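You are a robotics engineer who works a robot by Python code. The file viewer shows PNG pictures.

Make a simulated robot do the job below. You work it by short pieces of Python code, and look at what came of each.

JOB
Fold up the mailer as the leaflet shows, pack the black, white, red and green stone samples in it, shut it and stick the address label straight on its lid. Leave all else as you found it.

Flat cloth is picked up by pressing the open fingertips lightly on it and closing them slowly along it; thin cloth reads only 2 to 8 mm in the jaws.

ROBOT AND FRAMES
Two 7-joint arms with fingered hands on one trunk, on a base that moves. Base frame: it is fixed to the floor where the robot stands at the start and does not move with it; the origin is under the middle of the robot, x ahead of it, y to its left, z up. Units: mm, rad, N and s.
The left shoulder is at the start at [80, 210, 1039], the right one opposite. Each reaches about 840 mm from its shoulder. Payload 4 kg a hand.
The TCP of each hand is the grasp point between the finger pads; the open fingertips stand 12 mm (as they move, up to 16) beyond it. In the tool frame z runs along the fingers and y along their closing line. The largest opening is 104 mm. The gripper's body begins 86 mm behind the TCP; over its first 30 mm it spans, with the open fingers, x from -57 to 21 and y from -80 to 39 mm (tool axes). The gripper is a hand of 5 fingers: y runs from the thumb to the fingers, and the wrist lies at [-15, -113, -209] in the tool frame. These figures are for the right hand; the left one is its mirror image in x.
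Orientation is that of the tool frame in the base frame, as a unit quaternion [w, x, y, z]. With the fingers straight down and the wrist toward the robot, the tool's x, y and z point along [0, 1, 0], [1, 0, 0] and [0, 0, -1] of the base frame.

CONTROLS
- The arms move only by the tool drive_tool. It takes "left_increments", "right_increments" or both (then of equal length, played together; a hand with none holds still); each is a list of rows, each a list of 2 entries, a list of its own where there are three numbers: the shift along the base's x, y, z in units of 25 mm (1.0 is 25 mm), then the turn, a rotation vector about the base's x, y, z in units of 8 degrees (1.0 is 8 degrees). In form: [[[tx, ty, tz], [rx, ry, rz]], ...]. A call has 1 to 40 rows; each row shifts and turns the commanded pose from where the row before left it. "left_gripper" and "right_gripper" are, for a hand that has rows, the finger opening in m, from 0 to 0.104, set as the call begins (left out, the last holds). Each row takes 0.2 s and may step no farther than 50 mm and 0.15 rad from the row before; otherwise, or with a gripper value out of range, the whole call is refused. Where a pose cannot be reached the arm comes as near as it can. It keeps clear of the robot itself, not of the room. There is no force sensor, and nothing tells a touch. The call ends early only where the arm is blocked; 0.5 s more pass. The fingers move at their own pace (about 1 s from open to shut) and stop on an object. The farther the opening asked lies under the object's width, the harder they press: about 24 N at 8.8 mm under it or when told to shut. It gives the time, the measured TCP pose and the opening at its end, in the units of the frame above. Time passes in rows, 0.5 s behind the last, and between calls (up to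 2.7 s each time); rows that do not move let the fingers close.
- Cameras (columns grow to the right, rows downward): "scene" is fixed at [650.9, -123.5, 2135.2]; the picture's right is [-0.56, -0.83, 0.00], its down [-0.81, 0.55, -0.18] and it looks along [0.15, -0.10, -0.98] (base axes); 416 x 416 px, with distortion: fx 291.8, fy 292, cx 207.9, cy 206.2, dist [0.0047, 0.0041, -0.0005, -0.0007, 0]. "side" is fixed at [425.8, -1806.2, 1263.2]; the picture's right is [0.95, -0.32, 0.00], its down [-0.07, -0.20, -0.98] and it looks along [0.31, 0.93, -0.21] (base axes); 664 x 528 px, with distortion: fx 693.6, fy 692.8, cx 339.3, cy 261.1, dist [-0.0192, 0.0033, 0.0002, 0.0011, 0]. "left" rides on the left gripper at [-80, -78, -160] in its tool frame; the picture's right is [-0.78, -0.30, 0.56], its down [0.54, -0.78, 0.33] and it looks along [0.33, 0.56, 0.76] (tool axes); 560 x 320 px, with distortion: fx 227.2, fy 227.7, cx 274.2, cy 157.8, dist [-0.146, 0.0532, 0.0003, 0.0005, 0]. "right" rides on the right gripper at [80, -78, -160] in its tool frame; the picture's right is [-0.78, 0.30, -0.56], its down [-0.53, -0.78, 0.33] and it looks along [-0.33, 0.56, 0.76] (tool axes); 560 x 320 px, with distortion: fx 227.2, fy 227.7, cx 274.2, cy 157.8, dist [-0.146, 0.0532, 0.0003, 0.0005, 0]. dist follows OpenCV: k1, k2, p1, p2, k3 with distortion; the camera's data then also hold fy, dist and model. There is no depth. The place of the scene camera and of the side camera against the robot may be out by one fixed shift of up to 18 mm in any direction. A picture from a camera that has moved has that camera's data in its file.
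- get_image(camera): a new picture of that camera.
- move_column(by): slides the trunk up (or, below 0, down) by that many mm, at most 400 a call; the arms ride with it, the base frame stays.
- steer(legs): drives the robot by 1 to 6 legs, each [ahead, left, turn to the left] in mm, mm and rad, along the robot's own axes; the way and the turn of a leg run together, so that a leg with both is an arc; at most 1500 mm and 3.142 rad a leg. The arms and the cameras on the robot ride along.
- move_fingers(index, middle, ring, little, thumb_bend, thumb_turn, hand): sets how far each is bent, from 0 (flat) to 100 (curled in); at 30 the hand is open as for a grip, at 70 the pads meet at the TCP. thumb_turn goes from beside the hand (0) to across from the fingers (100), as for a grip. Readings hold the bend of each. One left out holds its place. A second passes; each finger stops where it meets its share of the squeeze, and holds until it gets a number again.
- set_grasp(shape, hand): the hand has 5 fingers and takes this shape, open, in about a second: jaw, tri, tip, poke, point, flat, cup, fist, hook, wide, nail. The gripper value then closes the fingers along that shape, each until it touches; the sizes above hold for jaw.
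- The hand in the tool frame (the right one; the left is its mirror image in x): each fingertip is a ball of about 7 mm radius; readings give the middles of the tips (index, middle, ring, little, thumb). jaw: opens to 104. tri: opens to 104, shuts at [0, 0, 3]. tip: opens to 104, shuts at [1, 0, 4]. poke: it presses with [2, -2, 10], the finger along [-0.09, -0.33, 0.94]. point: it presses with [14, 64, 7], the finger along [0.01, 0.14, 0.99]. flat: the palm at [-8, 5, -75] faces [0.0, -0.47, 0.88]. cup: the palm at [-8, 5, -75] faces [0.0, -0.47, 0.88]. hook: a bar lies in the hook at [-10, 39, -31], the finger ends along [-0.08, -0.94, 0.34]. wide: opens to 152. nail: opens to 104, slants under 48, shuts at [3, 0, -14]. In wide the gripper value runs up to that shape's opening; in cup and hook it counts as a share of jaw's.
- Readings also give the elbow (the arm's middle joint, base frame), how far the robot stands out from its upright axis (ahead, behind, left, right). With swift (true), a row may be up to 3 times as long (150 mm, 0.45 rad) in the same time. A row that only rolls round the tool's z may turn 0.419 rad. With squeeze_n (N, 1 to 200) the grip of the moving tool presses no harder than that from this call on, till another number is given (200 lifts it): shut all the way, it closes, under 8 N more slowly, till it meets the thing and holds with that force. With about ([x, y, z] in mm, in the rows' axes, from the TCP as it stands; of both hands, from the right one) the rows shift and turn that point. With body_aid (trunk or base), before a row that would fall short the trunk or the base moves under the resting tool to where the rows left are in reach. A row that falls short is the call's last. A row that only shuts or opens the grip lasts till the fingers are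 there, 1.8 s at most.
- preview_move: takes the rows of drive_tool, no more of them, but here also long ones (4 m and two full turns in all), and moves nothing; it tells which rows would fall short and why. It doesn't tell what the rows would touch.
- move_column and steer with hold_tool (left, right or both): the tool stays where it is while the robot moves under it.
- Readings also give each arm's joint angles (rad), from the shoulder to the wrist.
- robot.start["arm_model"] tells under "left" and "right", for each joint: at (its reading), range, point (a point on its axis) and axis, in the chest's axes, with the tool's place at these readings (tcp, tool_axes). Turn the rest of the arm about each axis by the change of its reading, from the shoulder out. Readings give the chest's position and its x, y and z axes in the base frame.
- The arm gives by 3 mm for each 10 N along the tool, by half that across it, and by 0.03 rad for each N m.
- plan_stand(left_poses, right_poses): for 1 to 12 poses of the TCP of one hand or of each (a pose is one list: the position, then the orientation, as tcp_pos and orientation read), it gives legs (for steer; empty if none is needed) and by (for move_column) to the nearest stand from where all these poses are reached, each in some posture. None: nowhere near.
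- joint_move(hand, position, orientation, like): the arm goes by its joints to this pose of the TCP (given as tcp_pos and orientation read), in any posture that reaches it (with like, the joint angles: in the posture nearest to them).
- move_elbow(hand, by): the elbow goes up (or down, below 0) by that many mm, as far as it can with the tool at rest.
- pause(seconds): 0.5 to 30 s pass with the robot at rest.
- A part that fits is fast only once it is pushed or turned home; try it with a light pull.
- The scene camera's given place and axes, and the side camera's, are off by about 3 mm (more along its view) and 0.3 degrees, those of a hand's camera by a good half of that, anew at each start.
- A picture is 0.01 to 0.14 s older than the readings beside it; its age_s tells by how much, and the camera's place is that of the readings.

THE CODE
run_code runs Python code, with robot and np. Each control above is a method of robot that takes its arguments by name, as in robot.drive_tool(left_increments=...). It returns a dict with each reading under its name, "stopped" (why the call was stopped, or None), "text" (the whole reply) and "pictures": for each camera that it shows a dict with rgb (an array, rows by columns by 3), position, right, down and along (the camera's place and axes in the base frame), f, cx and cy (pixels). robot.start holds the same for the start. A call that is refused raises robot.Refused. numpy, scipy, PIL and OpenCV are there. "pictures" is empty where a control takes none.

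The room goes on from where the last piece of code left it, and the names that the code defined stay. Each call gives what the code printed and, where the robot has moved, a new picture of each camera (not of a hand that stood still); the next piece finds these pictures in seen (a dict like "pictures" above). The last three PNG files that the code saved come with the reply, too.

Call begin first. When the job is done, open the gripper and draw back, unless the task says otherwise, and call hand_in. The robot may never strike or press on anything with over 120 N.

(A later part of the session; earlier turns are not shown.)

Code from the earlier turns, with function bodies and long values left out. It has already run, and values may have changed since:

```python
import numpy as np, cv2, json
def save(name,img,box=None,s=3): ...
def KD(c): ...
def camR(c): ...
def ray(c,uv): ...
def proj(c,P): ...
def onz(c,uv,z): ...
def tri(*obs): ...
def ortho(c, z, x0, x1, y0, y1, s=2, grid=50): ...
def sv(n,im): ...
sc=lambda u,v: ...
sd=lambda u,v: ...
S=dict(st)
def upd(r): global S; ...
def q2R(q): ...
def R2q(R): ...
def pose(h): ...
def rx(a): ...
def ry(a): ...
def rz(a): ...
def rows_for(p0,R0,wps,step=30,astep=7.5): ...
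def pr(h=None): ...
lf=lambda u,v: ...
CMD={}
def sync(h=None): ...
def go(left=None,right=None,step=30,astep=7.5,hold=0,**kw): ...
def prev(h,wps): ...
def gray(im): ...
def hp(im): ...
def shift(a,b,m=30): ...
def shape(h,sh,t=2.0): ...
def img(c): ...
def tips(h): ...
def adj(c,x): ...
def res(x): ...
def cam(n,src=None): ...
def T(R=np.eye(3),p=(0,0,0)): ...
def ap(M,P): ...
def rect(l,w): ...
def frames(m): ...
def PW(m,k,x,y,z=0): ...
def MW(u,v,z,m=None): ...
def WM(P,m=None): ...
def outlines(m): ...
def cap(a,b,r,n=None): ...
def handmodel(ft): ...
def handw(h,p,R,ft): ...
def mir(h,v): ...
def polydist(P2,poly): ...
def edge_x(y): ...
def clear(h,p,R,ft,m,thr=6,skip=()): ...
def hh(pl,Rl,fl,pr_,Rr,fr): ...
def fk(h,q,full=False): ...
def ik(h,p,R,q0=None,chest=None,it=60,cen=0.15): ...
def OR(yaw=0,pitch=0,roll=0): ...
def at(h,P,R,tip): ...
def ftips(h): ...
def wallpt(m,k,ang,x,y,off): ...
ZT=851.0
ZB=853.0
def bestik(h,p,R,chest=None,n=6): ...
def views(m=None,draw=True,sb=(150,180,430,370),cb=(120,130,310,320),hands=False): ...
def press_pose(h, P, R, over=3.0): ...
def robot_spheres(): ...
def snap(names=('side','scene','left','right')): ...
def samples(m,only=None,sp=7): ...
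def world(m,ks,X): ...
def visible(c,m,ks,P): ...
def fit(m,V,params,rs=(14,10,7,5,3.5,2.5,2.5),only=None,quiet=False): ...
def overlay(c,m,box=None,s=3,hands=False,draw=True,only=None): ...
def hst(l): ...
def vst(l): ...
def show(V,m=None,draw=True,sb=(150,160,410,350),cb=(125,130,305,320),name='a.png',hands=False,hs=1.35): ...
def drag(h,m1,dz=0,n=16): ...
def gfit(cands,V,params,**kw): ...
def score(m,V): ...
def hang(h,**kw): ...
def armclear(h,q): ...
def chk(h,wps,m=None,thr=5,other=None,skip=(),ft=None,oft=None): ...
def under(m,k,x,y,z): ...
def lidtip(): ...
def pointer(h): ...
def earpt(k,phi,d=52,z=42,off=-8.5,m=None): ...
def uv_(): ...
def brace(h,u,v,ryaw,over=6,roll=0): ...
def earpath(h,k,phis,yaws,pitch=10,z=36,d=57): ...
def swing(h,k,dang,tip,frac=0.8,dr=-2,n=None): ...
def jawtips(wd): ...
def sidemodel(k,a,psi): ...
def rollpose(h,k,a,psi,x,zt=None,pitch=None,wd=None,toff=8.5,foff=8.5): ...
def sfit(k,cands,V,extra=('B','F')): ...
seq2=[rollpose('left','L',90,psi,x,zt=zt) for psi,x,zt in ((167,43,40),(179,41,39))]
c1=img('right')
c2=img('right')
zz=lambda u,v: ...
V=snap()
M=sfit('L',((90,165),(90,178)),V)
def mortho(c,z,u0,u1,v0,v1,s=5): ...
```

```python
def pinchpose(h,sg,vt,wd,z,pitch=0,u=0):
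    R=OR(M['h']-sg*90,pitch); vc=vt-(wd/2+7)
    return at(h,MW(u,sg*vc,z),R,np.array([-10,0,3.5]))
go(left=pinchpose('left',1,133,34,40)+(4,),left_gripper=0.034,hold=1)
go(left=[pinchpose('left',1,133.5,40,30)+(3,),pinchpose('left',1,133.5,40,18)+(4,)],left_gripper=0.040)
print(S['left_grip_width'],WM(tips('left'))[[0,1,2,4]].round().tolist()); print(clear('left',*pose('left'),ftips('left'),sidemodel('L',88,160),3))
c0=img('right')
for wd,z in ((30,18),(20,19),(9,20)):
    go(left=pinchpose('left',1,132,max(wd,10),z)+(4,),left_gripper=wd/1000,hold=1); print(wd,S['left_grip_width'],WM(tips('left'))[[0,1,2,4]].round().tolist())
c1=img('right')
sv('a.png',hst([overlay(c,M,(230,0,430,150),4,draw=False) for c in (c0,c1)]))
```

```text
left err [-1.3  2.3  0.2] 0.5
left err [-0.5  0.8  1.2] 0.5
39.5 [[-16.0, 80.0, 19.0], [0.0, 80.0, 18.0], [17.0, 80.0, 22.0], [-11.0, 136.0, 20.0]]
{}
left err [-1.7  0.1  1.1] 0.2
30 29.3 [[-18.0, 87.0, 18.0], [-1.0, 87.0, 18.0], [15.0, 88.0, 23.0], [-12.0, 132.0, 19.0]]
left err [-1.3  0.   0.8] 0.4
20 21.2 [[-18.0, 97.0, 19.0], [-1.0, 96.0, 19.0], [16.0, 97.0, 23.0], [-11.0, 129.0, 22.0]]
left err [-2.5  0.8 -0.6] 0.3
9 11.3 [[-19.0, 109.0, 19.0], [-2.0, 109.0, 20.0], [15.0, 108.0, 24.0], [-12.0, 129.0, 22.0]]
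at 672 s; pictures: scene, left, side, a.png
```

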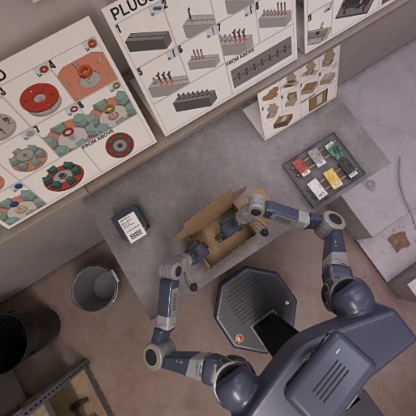

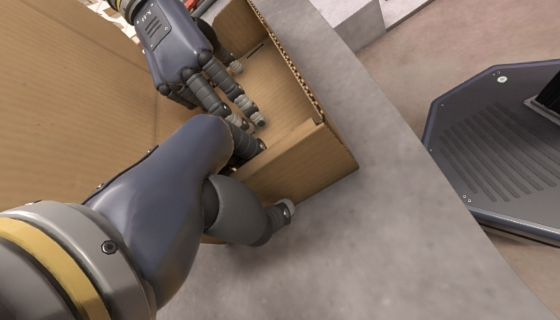

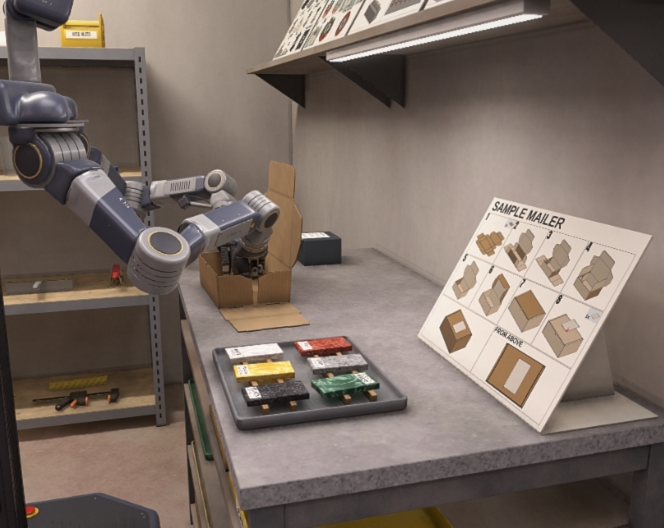

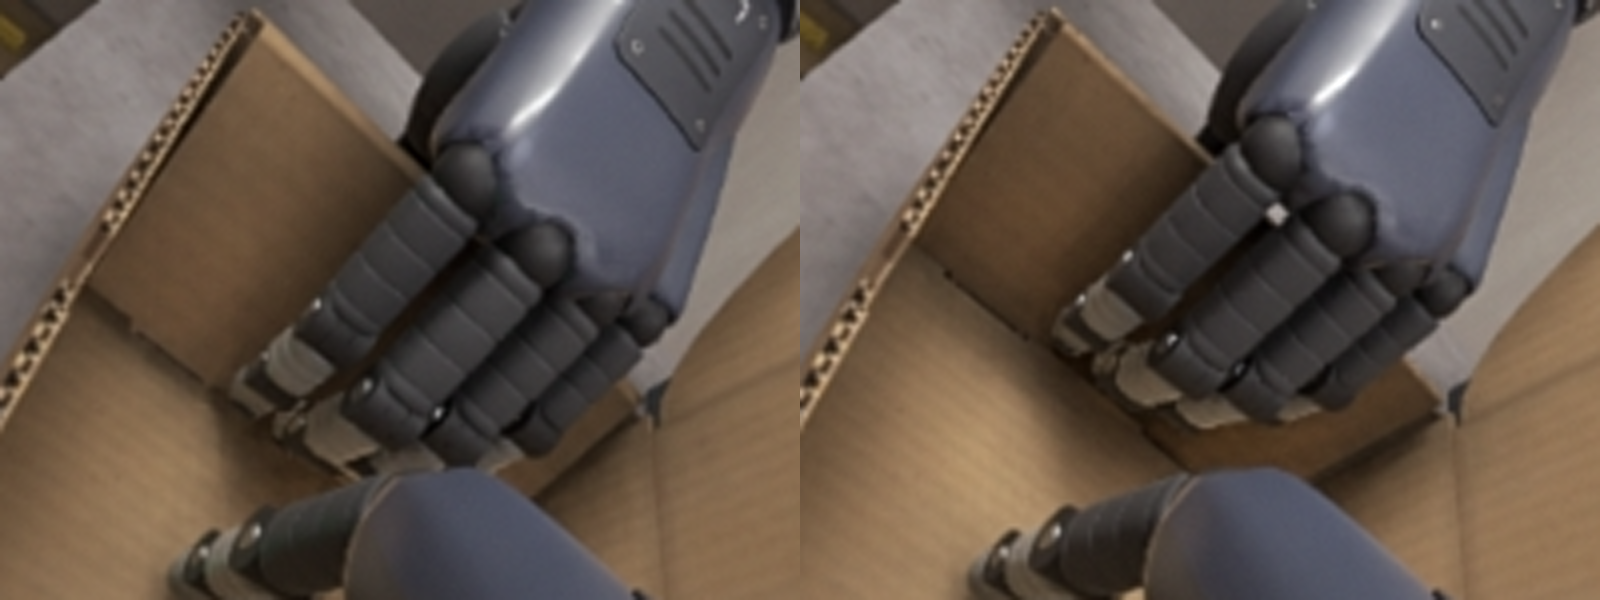

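```python
go(left=CMD['left'],left_gripper=0.0,hold=3); print(S['left_grip_width'])
go(left=CMD['left'],left_gripper=0.05,hold=5)
p,R=CMD['left']; go(left=[(p+[0,0,95],R),(p+[-20,40,130],R)],step=12); upd(robot.pause(seconds=2))
V=snap(); M=sfit('L',((90,180),),V)
sv('a.png',hst([overlay(V['right'],M,(200,0,430,160),4,draw=False),mortho(V['right'],2.5,-90,90,60,140,3.5)]))
```

```text
left err [-1.8  0.7  1.6] 0.5
7.7
left err [-1.4  2.3  0.4] 0.3
left err [-1.2  2.7  0.6] 0.4
best 0.843 {'x': 707.6, 'y': -233.6, 'h': 2.1, 'L': 91.9, 'L3': 85.6, 'B': 86.8, 'F': 90.2}
psi 175.6
at 684 s; pictures: scene, left, side, a.png
```

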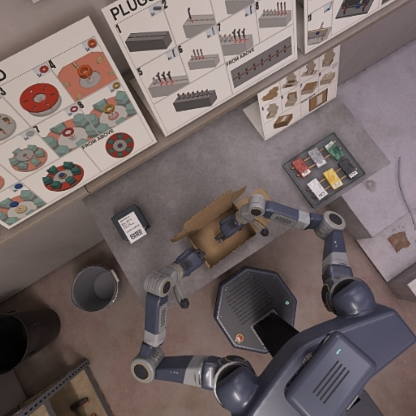

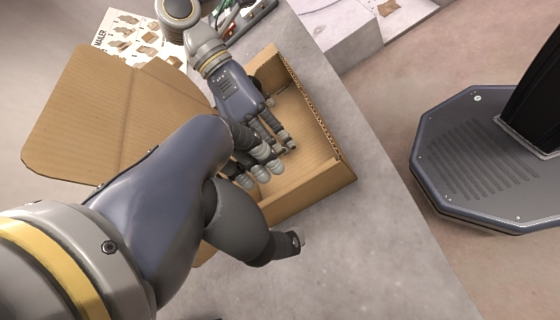

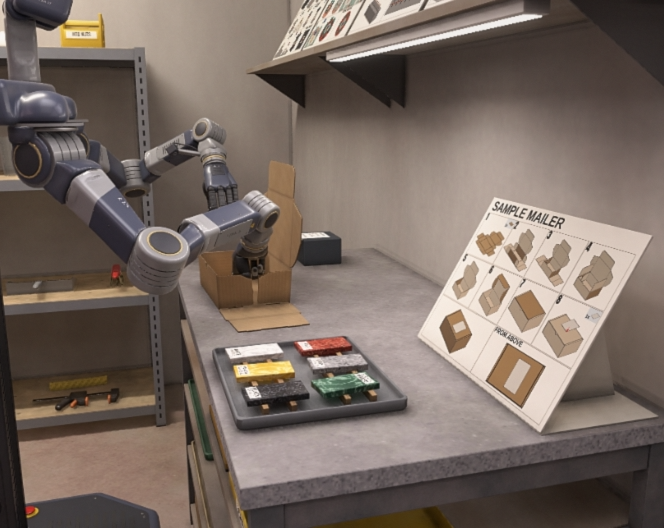

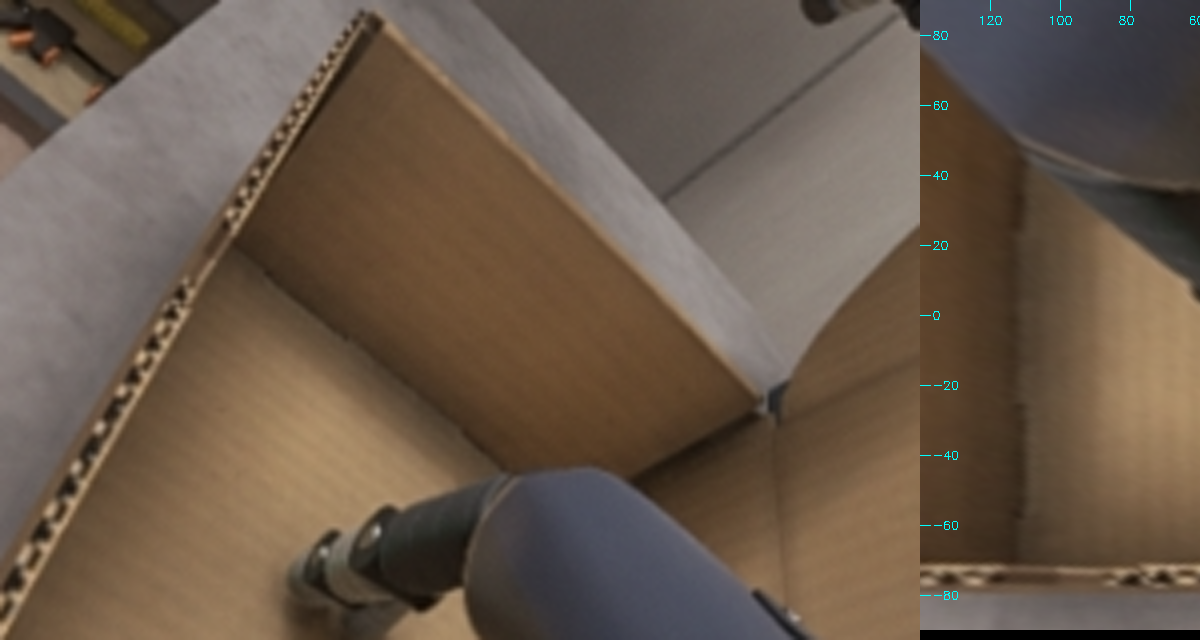

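```python
M.update(L=90,L2=90,L3=90)
uu,vv=uv_(); p,R=CMD['right']
go(right=[(p+[0,0,20]+vv*3,R),(p+[0,0,115]+vv*12,R),(MW(-30,-200,170),OR(70,0))],step=12)
V=snap(); M=gfit([M],V,['x','y','h','B','F','BR','FR'],rs=(10,7,5,3.5,2.5))
pp=pinchpose('left',1,144,36,42,u=8)
go(left=[(pp[0]+[0,0,70],pp[1]),pp],left_gripper=0.036,step=15)
go(left=pp,left_gripper=0.0,squeeze_n=14,hold=4); print(S['left_grip_width'])
M1=dict(M,x=705,y=M['y']+135,h=0); drag('left',M1,n=16)
go(left=CMD['left'],left_gripper=0.04,hold=4)
p,R=CMD['left']; go(left=[(p+[0,0,85],R),(p+[-30,0,130],R)],step=15)
upd(robot.set_grasp(shape='tri',hand='left')); upd(robot.set_grasp(shape='nail',hand='right'))
r=upd(robot.steer(legs=[[0,90,0]])); sync(); print(S['robot x, y, heading'])
V=snap(); M=gfit([M1],V,['x','y','h','B','F','BR','FR'],rs=(14,10,7,5,3.5,2.5)); show(V,sb=(150,130,350,350),cb=(110,140,290,330))
```

```text
right err [ 1.5  0.4 -0.7] 0.3
best 0.807 {'x': 705.9, 'y': -234.8, 'h': 2.2, 'B': 86.2, 'F': 90.2, 'BR': 87.7, 'FR': 88.0}
left err [-0.8  1.8  0.5] 0.3
left err [-2.1  1.3  0.7] 0.2
7.0
left err [-1.2  1.2  1.4] 0.1
left err [-1.5 -0.1  1.5] 0.1
left err [-1.9  1.8  2.3] 0.5
[240.9, -115.4, -0.001]
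best 0.817 {'x': 712.1, 'y': -97.4, 'h': 3.2, 'B': 86.6, 'F': 89.8, 'BR': 89.3, 'FR': 87.5}
at 710 s; pictures: scene, right, left, side, a.png
```

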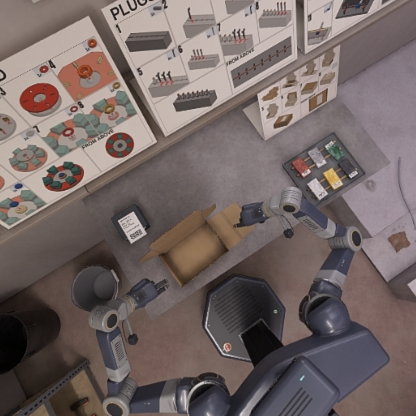

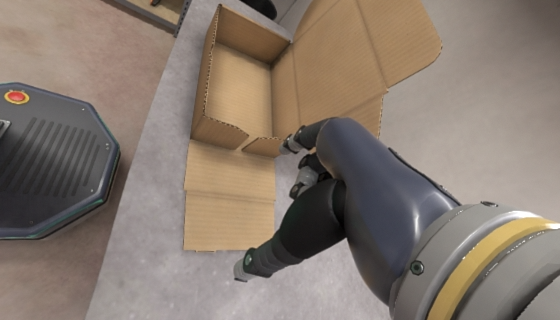

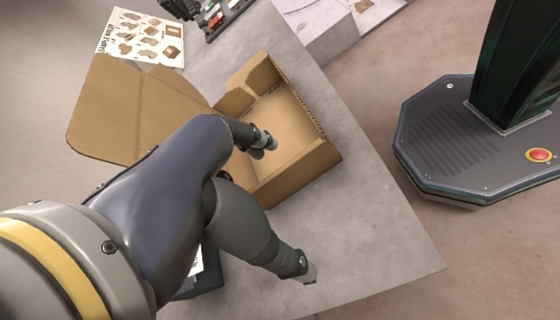

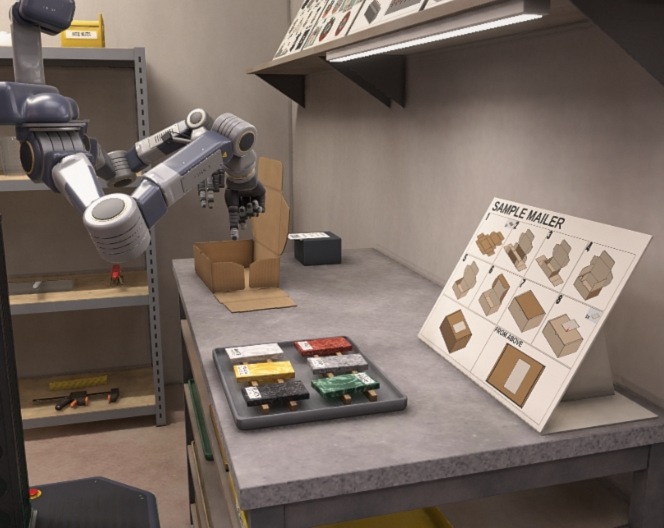

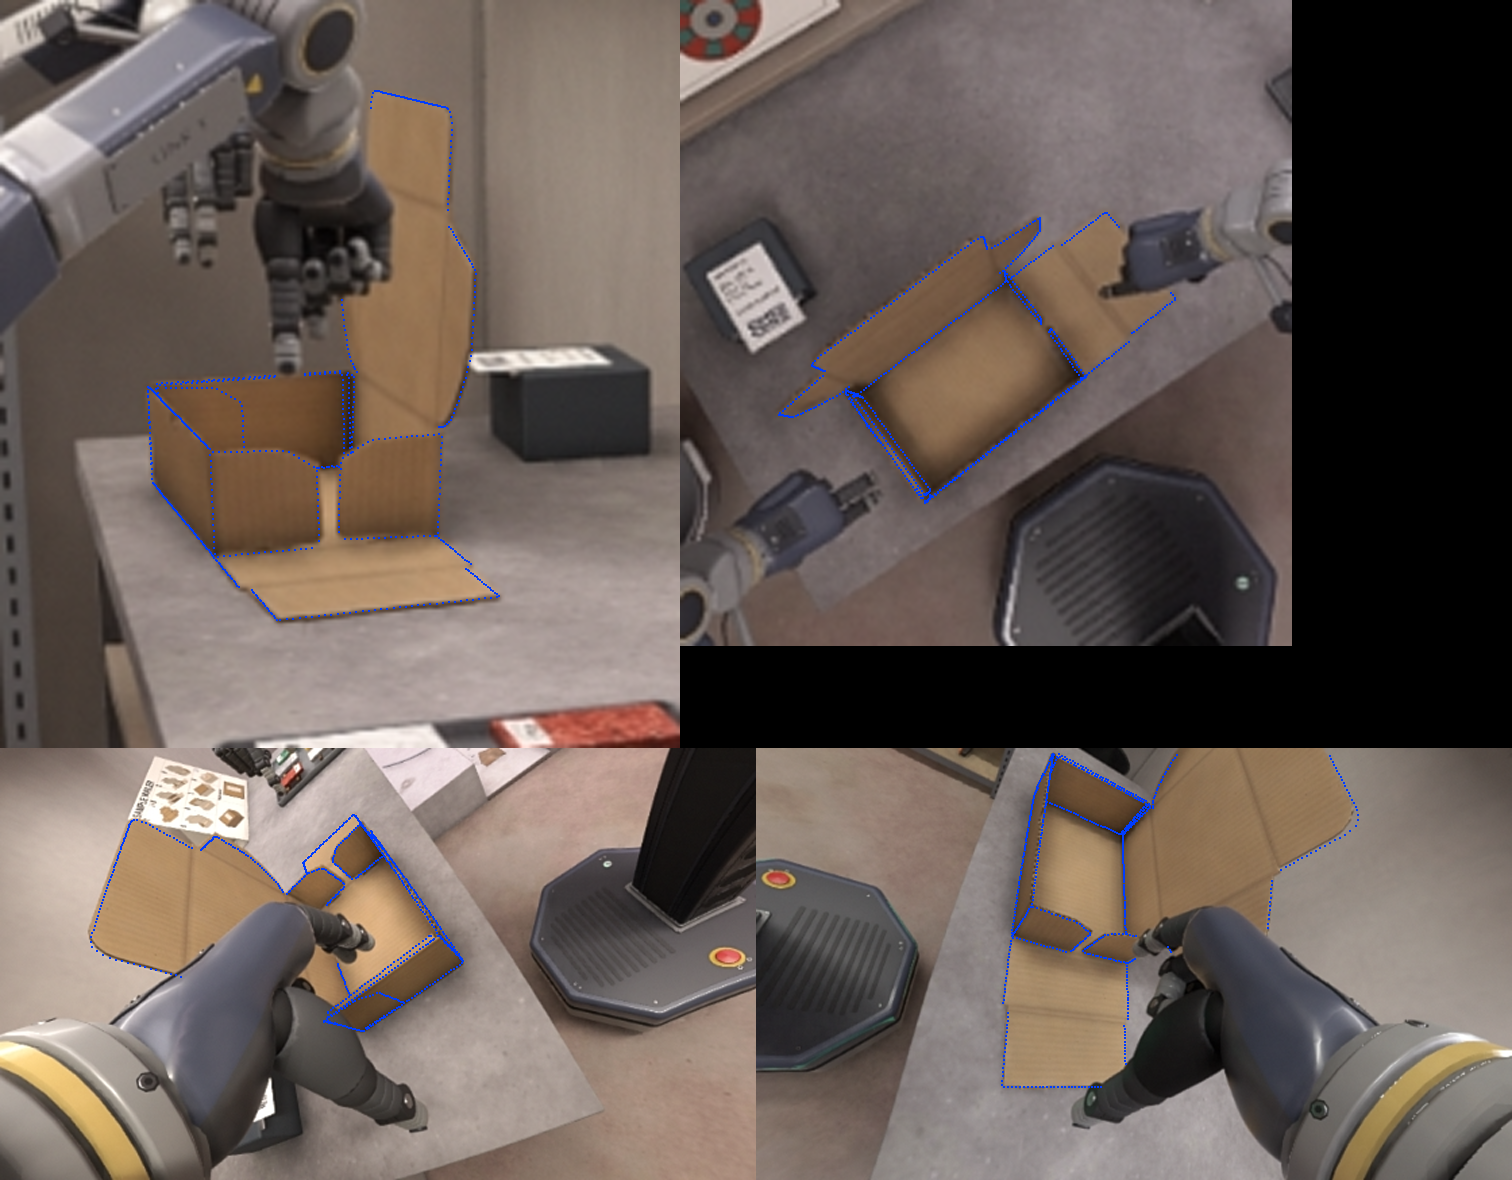

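```python
uu,vv=uv_(); Rl=OR(M['h']-88,0.8,0); pl,_=press_pose('left',MW(-5,-16,0),Rl,6)
w=[(pl+[0,0,125],Rl),(pl+[0,0,10],Rl),(pl,Rl)]; chk('left',w[1:],thr=6,skip=('base',))
go(left=w[:1],left_gripper=0.104,step=20); go(left=w[1:2],step=15); sync('left'); go(left=w[2:],step=3); print(WM(tips('left'))[[0,1,4]])
Rn=OR(M['h']+90,14)
go(right=(MW(0,-275,110),Rn),right_gripper=0.044,hold=5); TN=ftips('right')[4]; print(TN)
go(right=at('right',MW(0,-303,20),Rn,TN),step=15); sync('right')
V=snap(); M=gfit([M],V,['x','y','h'],rs=(7,5,3.5,2.5))
go(right=at('right',MW(0,-301,4.5),Rn,TN),step=4); print(WM(tips('right'))[[0,4]])
go(right=at('right',MW(0,-293,4),Rn,TN),step=3)
go(right=at('right',MW(0,-283,4),Rn,TN),step=1.5); print(WM(tips('right'))[[0,4]])
p,R=CMD['right']
go(right=[(p+[0,0,8]+vv*0.5,R),(p+[0,0,16]+vv*1.5,R)],step=3)
TN=ftips('right')[4]
w=swing('right','R',34,TN,dr=-11,frac=0.9); go(right=w); upd(robot.pause(seconds=1)); print(WM(tips('right'))[[0,4]])
V=snap(); M=sfit('R',((0,0),(17,45),(30,15)),V); show(V,sb=(150,130,350,350),cb=(110,140,290,330))
```

```text
0 [ 708. -114.  867.] ik 0.0 0.87 arm 128 hh 141 {}
1 [ 708. -114.  857.] ik 0.0 0.86 arm 120 hh 147 {'table:index': -3.0, 'table:middle': -4.0, 'table:thumb': -3.5}
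left err [-0.4  0.1 -1.8] 0.2
left err [1.2 0.5 5.2] 0.6
[[-10.  -74.3   9.8]
 [  6.3 -74.3   9. ]
 [ -6.3  43.7   9.2]]
[  1.2 -30.2 -14.9]
right err [-0.4 -0.9  1.7] 0.1
best 0.838 {'x': 712.8, 'y': -97.5, 'h': 3.2}
right err [-0.5  0.4  2.6] 0.2
[[   0.  -242.8   20.1]
 [  -0.6 -300.6    7.1]]
right err [ 1.  -0.1  2.7] 0.6
right err [ 1.3 -5.   3.4] 0.8
[[   1.4 -230.1   20.1]
 [   0.8 -288.4    7.8]]
right err [-0.1 -2.  -1.5] 0.2
[[   0.8 -177.8   79.5]
 [   1.1 -234.4   97.2]]
best 0.858 {'x': 713.6, 'y': -91.4, 'h': 2.8, 'R': 1.7, 'R3': -5.7, 'B': 86.7, 'F': 88.7}
psi -5.7
at 736 s; pictures: scene, right, left, side, a.png
```

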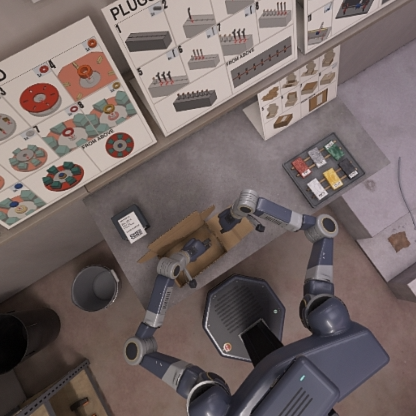

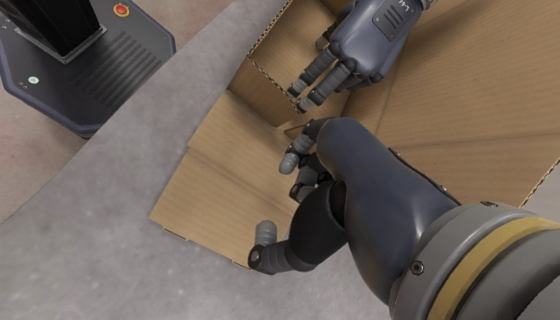

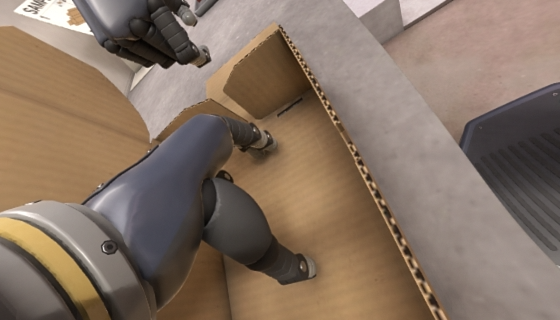

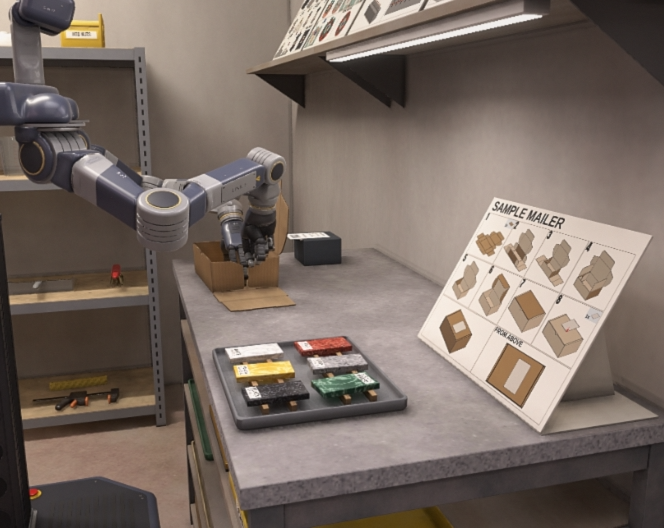

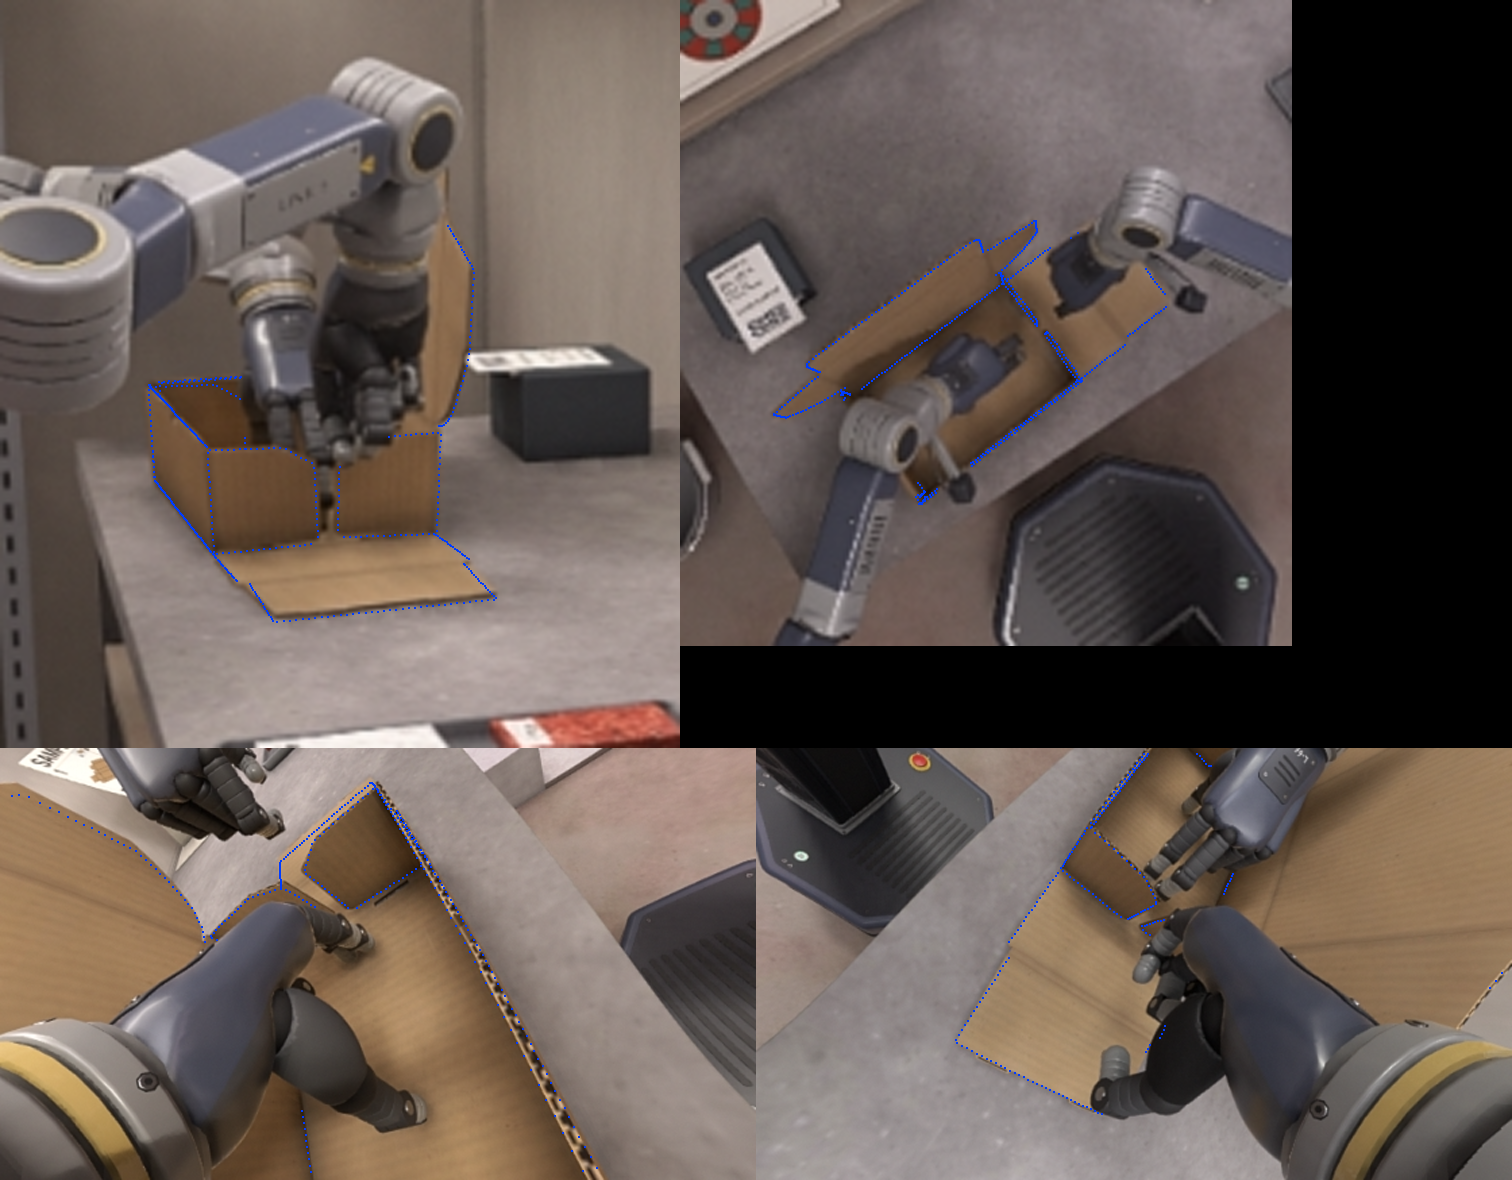

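```python
M.update(R=0,R2=0,R3=0); uu,vv=uv_(); Rn=OR(M['h']+90,14)
go(right=[at('right',MW(0,-300,100),Rn,TN),at('right',MW(0,-303,20),Rn,TN)],step=15); TN=ftips('right')[4]
go(right=at('right',MW(0,-300,3),Rn,TN),step=4); print(WM(tips('right'))[[0,4]])
c0=img('right')
for v in (-293,-288,-284,-280):
    go(right=at('right',MW(0,v,3),Rn,TN),step=2); print(v,WM(tips('right'))[4],S['right_fingertips'][4])
p,R=CMD['right']
go(right=[(p+[0,0,8],R),(p+[0,0,20]+vv*1,R),(p+[0,0,33]+vv*3,R)],step=3); print(WM(tips('right'))[4])
V=snap(); M=sfit('R',((0,0),(10,0)),V,extra=()); sv('a.png',hst([overlay(c,M,(140,120,340,300),4,draw=False) for c in (c0,V['right'])]))
```

```text
right err [-0.6 -0.2 -2.2] 0.3
right err [-1.1 -0.9  3. ] 0.3
[[  -1.4 -243.    19.4]
 [  -1.4 -299.8    7.9]]
right err [ 0.7 -3.4  3.2] 0.7
-293 [   0.2 -297.3    7.2] [0.8, -31.1, -15.3]
right err [ 1.3 -2.1  3.1] 0.6
-288 [   0.7 -289.4    6.8] [0.9, -29.5, -14.8]
right err [ 0.3 -5.   3.2] 0.7
-284 [  -0.7 -289.3    6.7] [1.1, -30.6, -14.7]
right err [ 0.7 -5.   2.8] 0.5
-280 [   0.  -284.6    7.7] [0.8, -29.5, -16.0]
right err [-1.6 -1.4  1. ] 0.3
[  -1.9 -277.9   38.6]
best 0.855 {'x': 713.1, 'y': -84.0, 'h': 2.5, 'R': 6.2, 'R3': 11.4}
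psi 11.4
at 750 s; pictures: scene, right, side, a.png
```

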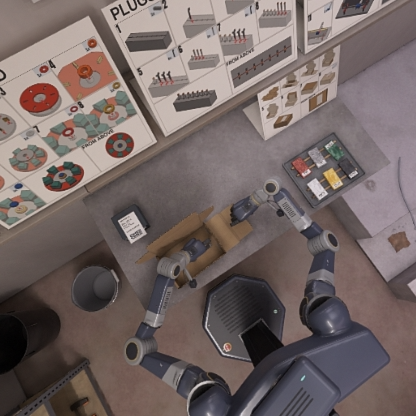

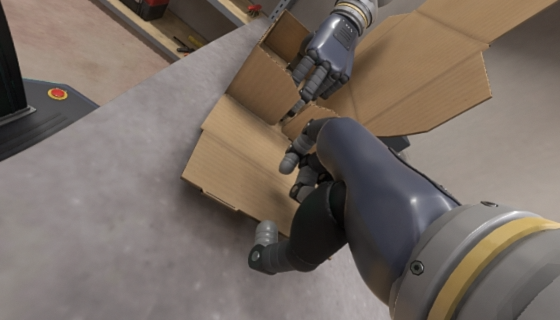

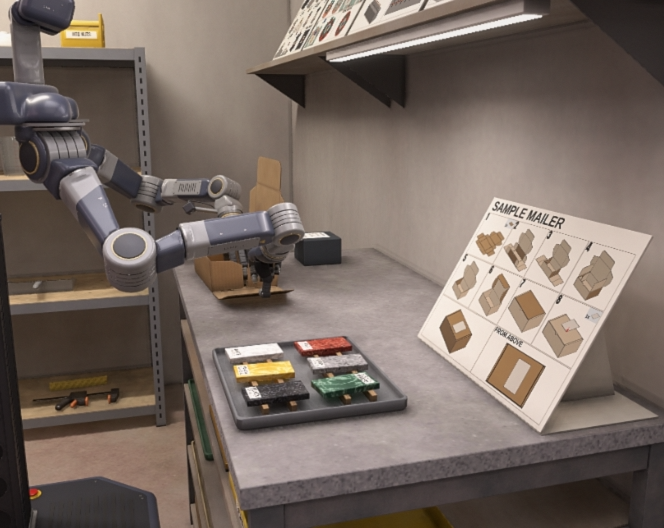

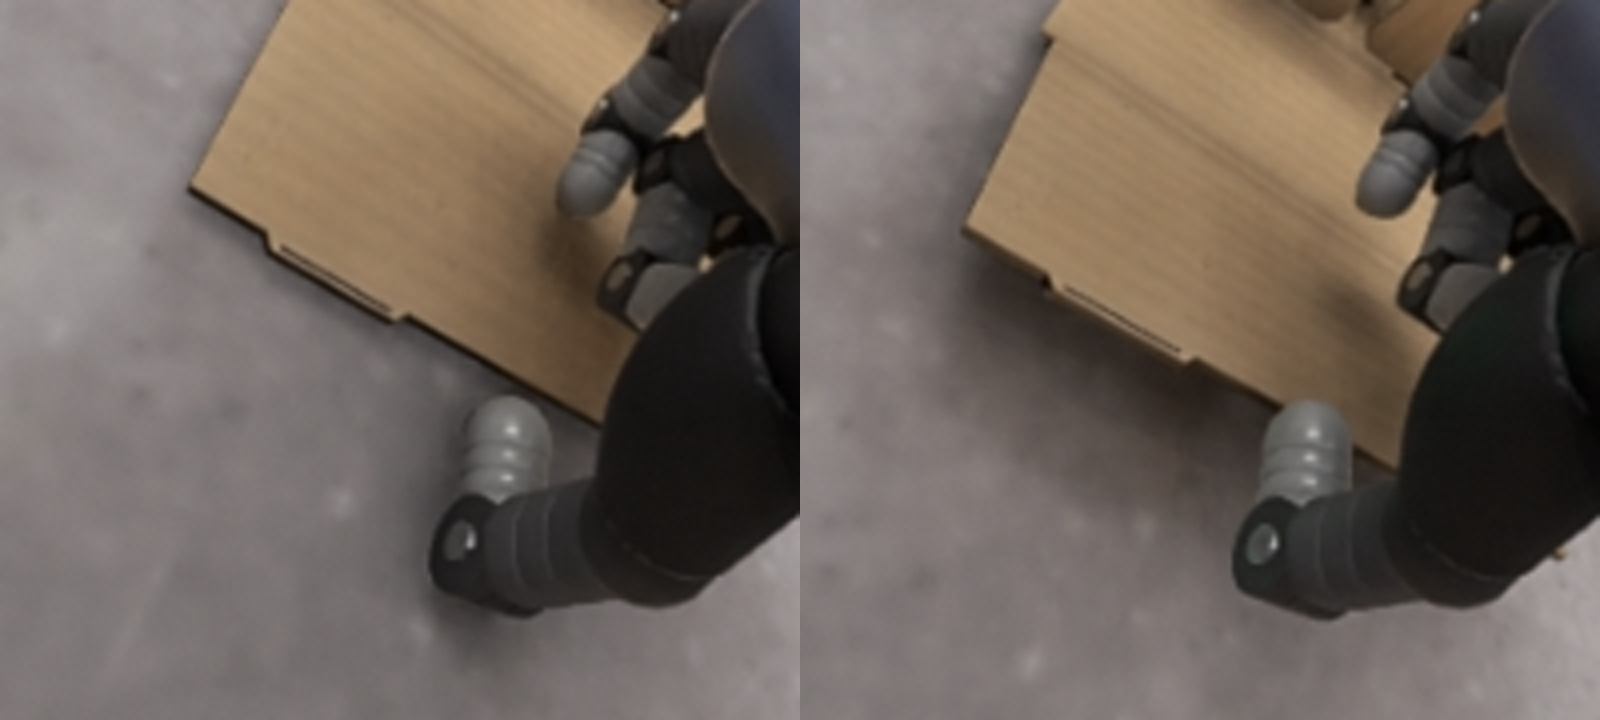

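```python
TN=ftips('right')[4]; u0=WM(CMD['right'][0]+CMD['right'][1]@TN); print(u0)
w=[]
for a,r_,pi in ((30,85.5,10),(36,84,4),(44,82.5,-4),(52,81,-12),(60,79.5,-20),(67,78,-26)):
    w.append(at('right',MW(0,-204-r_*np.cos(np.radians(a)),1+r_*np.sin(np.radians(a))),OR(M['h']+90,pi),TN))
chk('right',w[-1:],sidemodel('R',0,66),thr=4)
go(right=w,step=4,astep=3); upd(robot.pause(seconds=1))
V=snap(); M=sfit('R',((0,10),(2,65),(10,50)),V,extra=())
p,R=CMD['right']; uu,vv=uv_()
go(right=[(p-vv*14+[0,0,0],R),(p-vv*40+[0,0,10],R),(p-vv*70+[0,0,50],R),(MW(0,-350,150),OR(90,15))],step=10)
print(shape('right','flat',2.5).tolist())
V=snap(); M=sfit('R',((0,5),(2,25),(2,40)),V); print(WM(PW(M,'R3',76,0))); show(V,sb=(150,130,350,350),cb=(110,140,290,330))
```

```text
[   1.1 -284.    37.6]
0 [ 723. -299.  896.] ik 0.0 0.51 arm 192 hh (39.6, 'middle_p', 'index_p') {'R3:thumb': -7.1}
right err [ 0.1 -1.6  5.9] 0.2
best 0.858 {'x': 713.7, 'y': -82.6, 'h': 2.3, 'R': -2.6, 'R3': 37.0}
psi 69.5
[[12.2, 96.1, -24.0], [-11.2, 106.0, -19.2], [-32.8, 98.5, -24.5], [-55.0, 75.9, -36.2], [40.1, 57.2, -47.3]]
best 0.874 {'x': 712.6, 'y': -83.8, 'h': 2.7, 'R': -1.4, 'R3': 31.2, 'B': 86.7, 'F': 89.8}
psi 43.7
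[  -0.  -262.8   52.4]
at 768 s; pictures: scene, right, side, a.png
```

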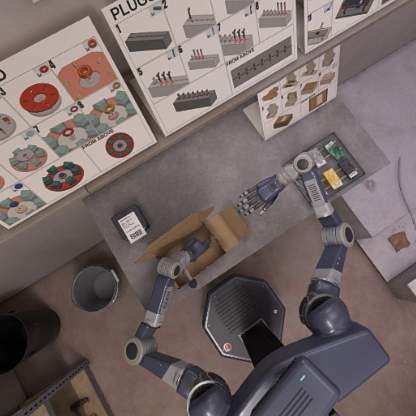

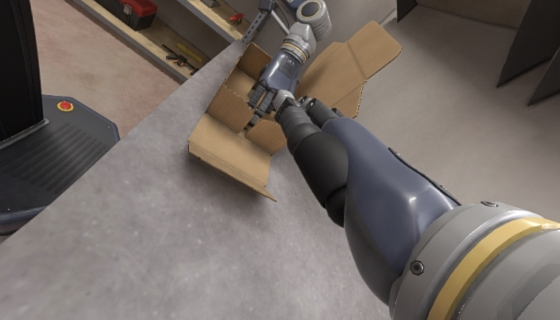

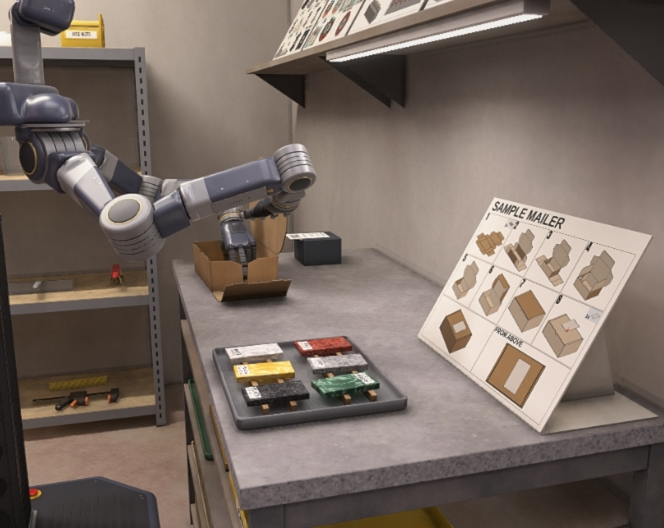

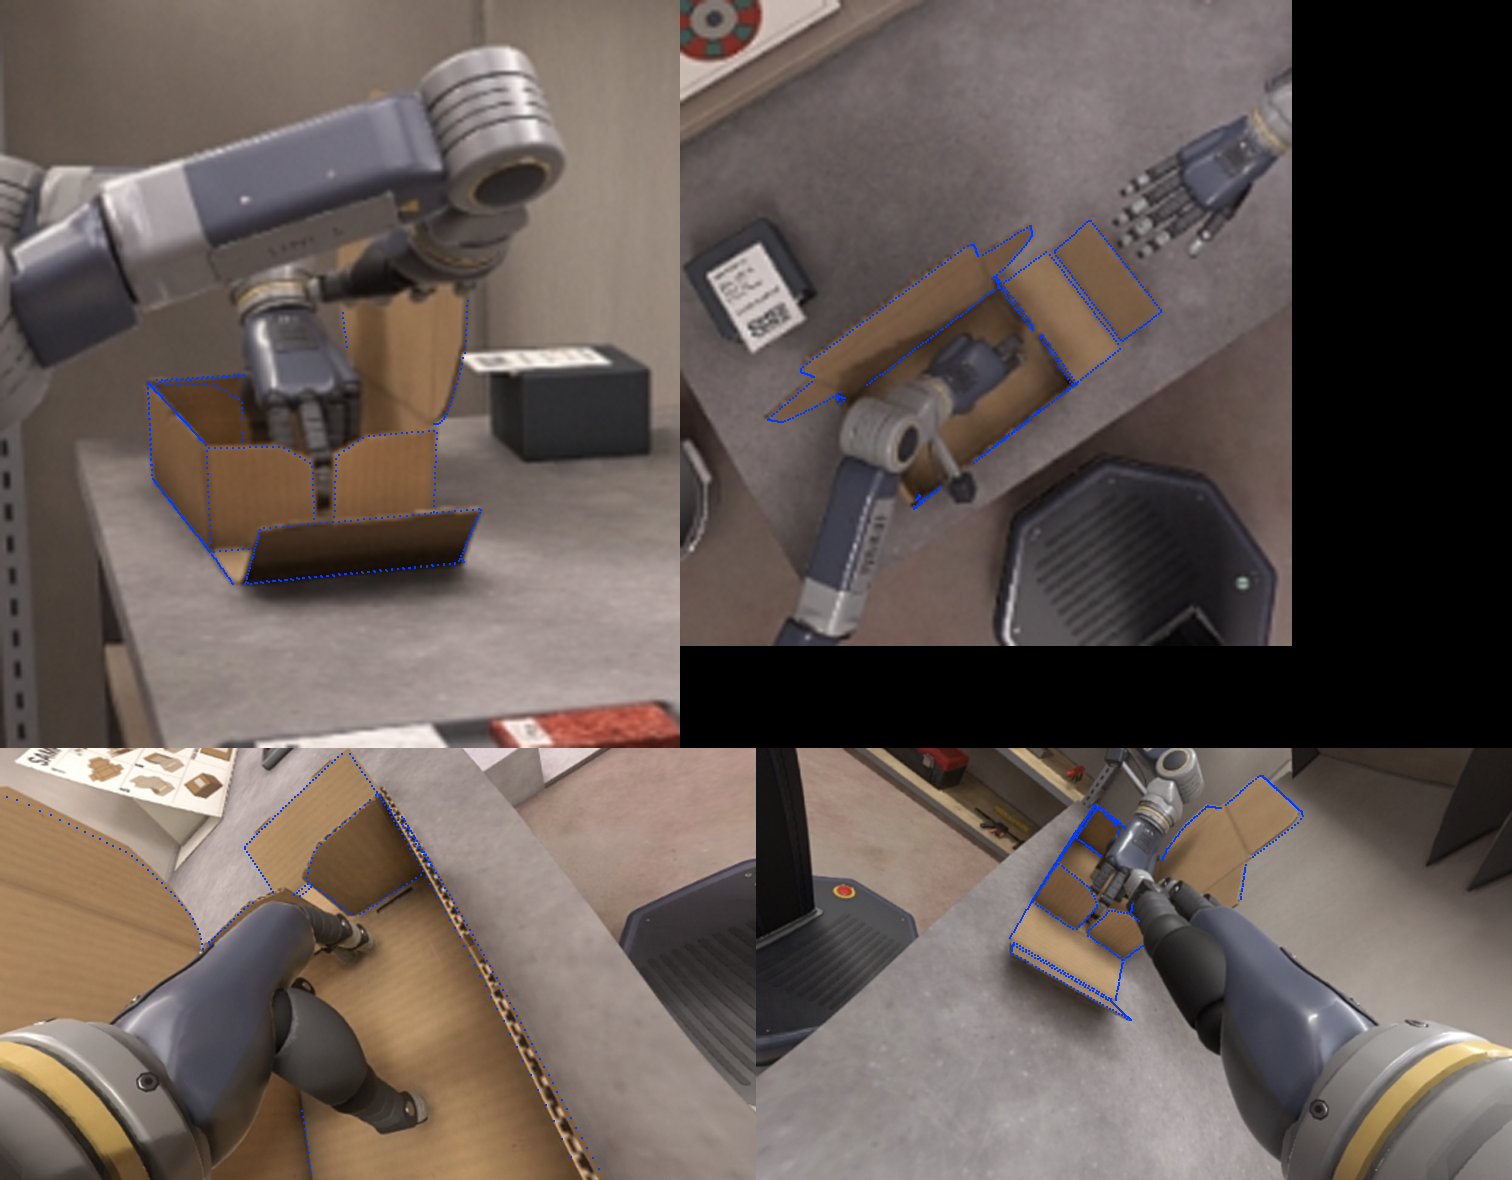

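```python
V=snap(); show(V)
```

```text
at 770 s; pictures: a.png
```

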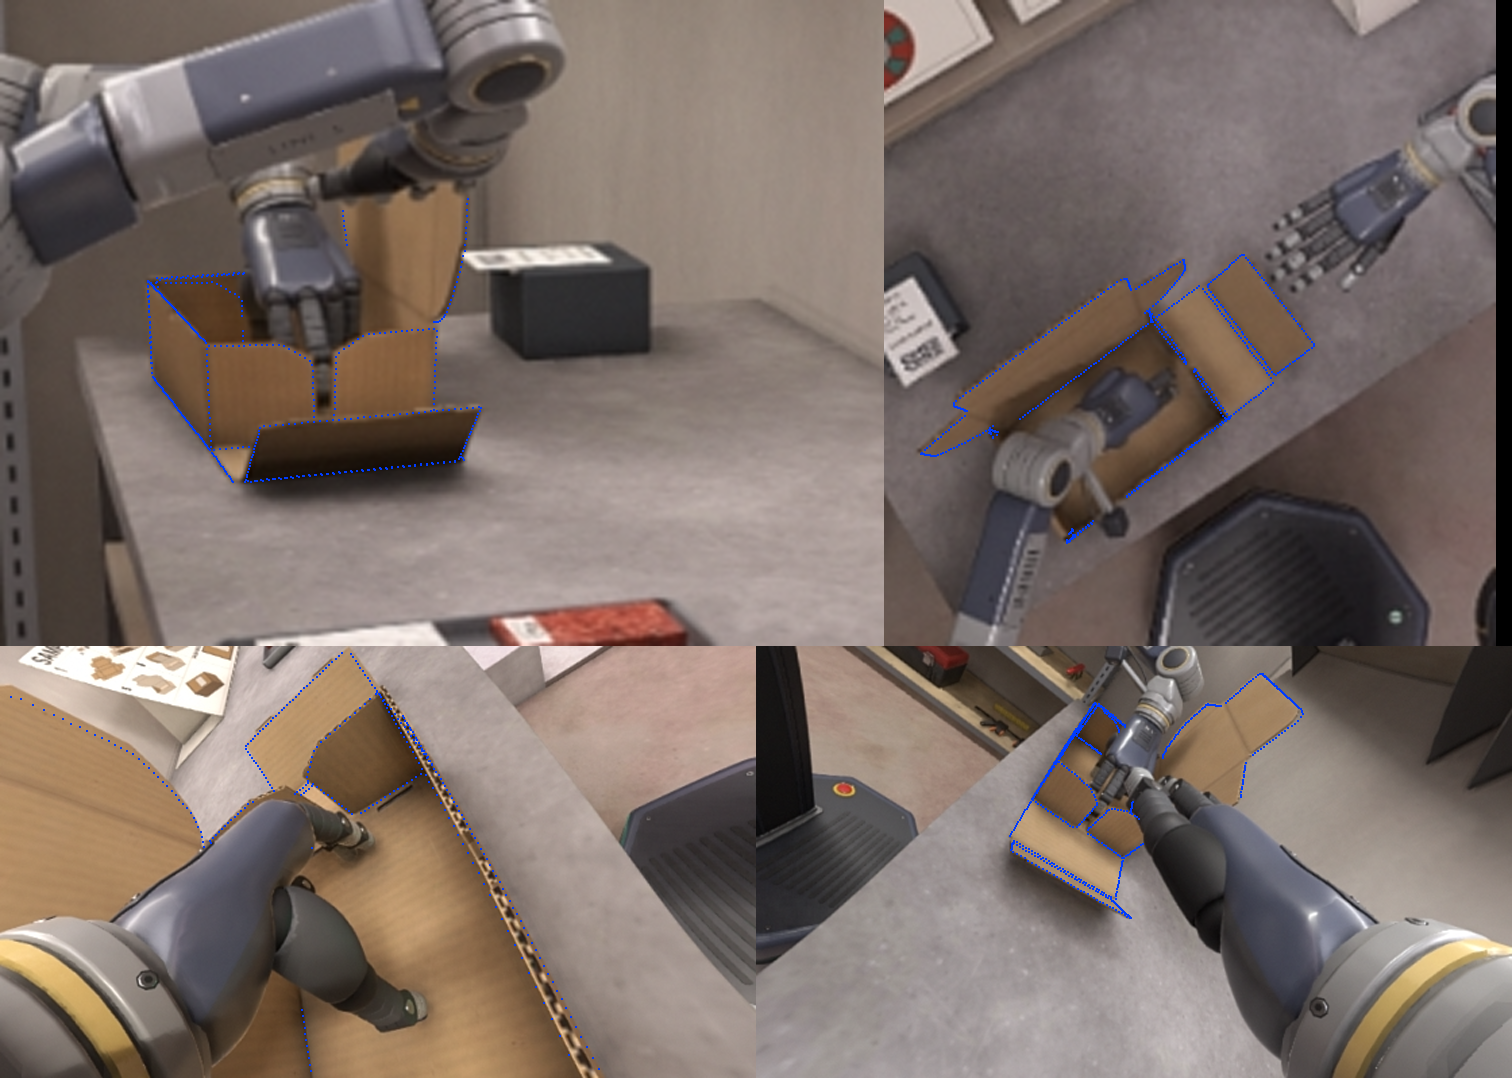

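```python
MT=ftips('right')[1]; Rf=OR(M['h']+90,24,-1)
w=[at('right',MW(-3,-300,60),Rf,MT),at('right',MW(-3,-275,12),Rf,MT),at('right',MW(-3,-245,9),Rf,MT),at('right',MW(-3,-228,9),Rf,MT)]
w2=[at('right',PW(dict(M,R=a),'R3',x,3,-9),Rf,MT) for a,x in ((2,19),(8,16),(14,12),(20,7))]
w3=[at('right',PW(dict(M,R=a),'R',x,3,-9),Rf,MT) for a,x in ((24,82),(30,75),(38,69),(50,65),(62,63),(74,62),(84,62),(90,62))]
print([WM(p+R@MT).round().tolist() for p,R in w+w2+w3])
chk('right',w+w2[-1:]+w3[::3]+w3[-1:],[M]*4+[dict(M,R=20),dict(M,R=24),dict(M,R=50),dict(M,R=84),dict(M,R=90)],thr=3)
print(prev('right',w+w2+w3))
```

```text
[[-3.0, -300.0, 60.0], [-3.0, -275.0, 12.0], [-3.0, -245.0, 9.0], [-3.0, -228.0, 9.0], [3.0, -226.0, 13.0], [3.0, -222.0, 22.0], [3.0, -218.0, 29.0], [3.0, -212.0, 34.0], [3.0, -202.0, 26.0], [3.0, -192.0, 31.0], [3.0, -183.0, 36.0], [3.0, -172.0, 45.0], [3.0, -161.0, 52.0], [3.0, -149.0, 58.0], [3.0, -138.0, 62.0], [3.0, -132.0, 63.0]]
0 [ 718. -473.  850.] ik 0.0 0.12 arm 53 hh 194 {}
1 [ 717. -448.  802.] ik 0.0 0.2 arm 6 hh 166 {'tray': 4}
2 [ 715. -418.  799.] ik 0.0 0.26 arm 15 hh 136 {'table:index': 1.9, 'table:middle': 2.0, 'tray': 13}
3 [ 714. -401.  799.] ik 0.0 0.3 arm 26 hh 120 {'R3:middle': 0.6, 'table:index': 1.9, 'table:middle': 2.0}
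4 [ 720. -385.  824.] ik 0.0 0.32 arm 55 hh 103 {'R3:middle': 1.0}
5 [ 719. -374.  816.] ik 0.0 0.34 arm 57 hh 92 {'R:middle': 1.8, 'R2:middle': 1.8}
6 [ 718. -345.  835.] ik 0.0 0.39 arm 79 hh 65 {'R:middle': 1.0}
7 [ 716. -311.  852.] ik 0.0 0.45 arm 94 hh (33.1, 'middle_p', 'middle') {'R:middle': 1.0}
8 [ 716. -305.  853.] ik 0.0 0.46 arm 93 hh (27.3, 'middle_p', 'middle') {'R:middle': 1.0}
every row is in reach
right fingertips at the last pose, as now bent (base frame): [[698.0, -228.0, 914.0], [721.0, -216.0, 914.0], [743.0, -224.0, 916.0], [766.0, -248.0, 918.0], [672.0, -275.0, 918.0]]
at 773 s; pictures: scene, side
```

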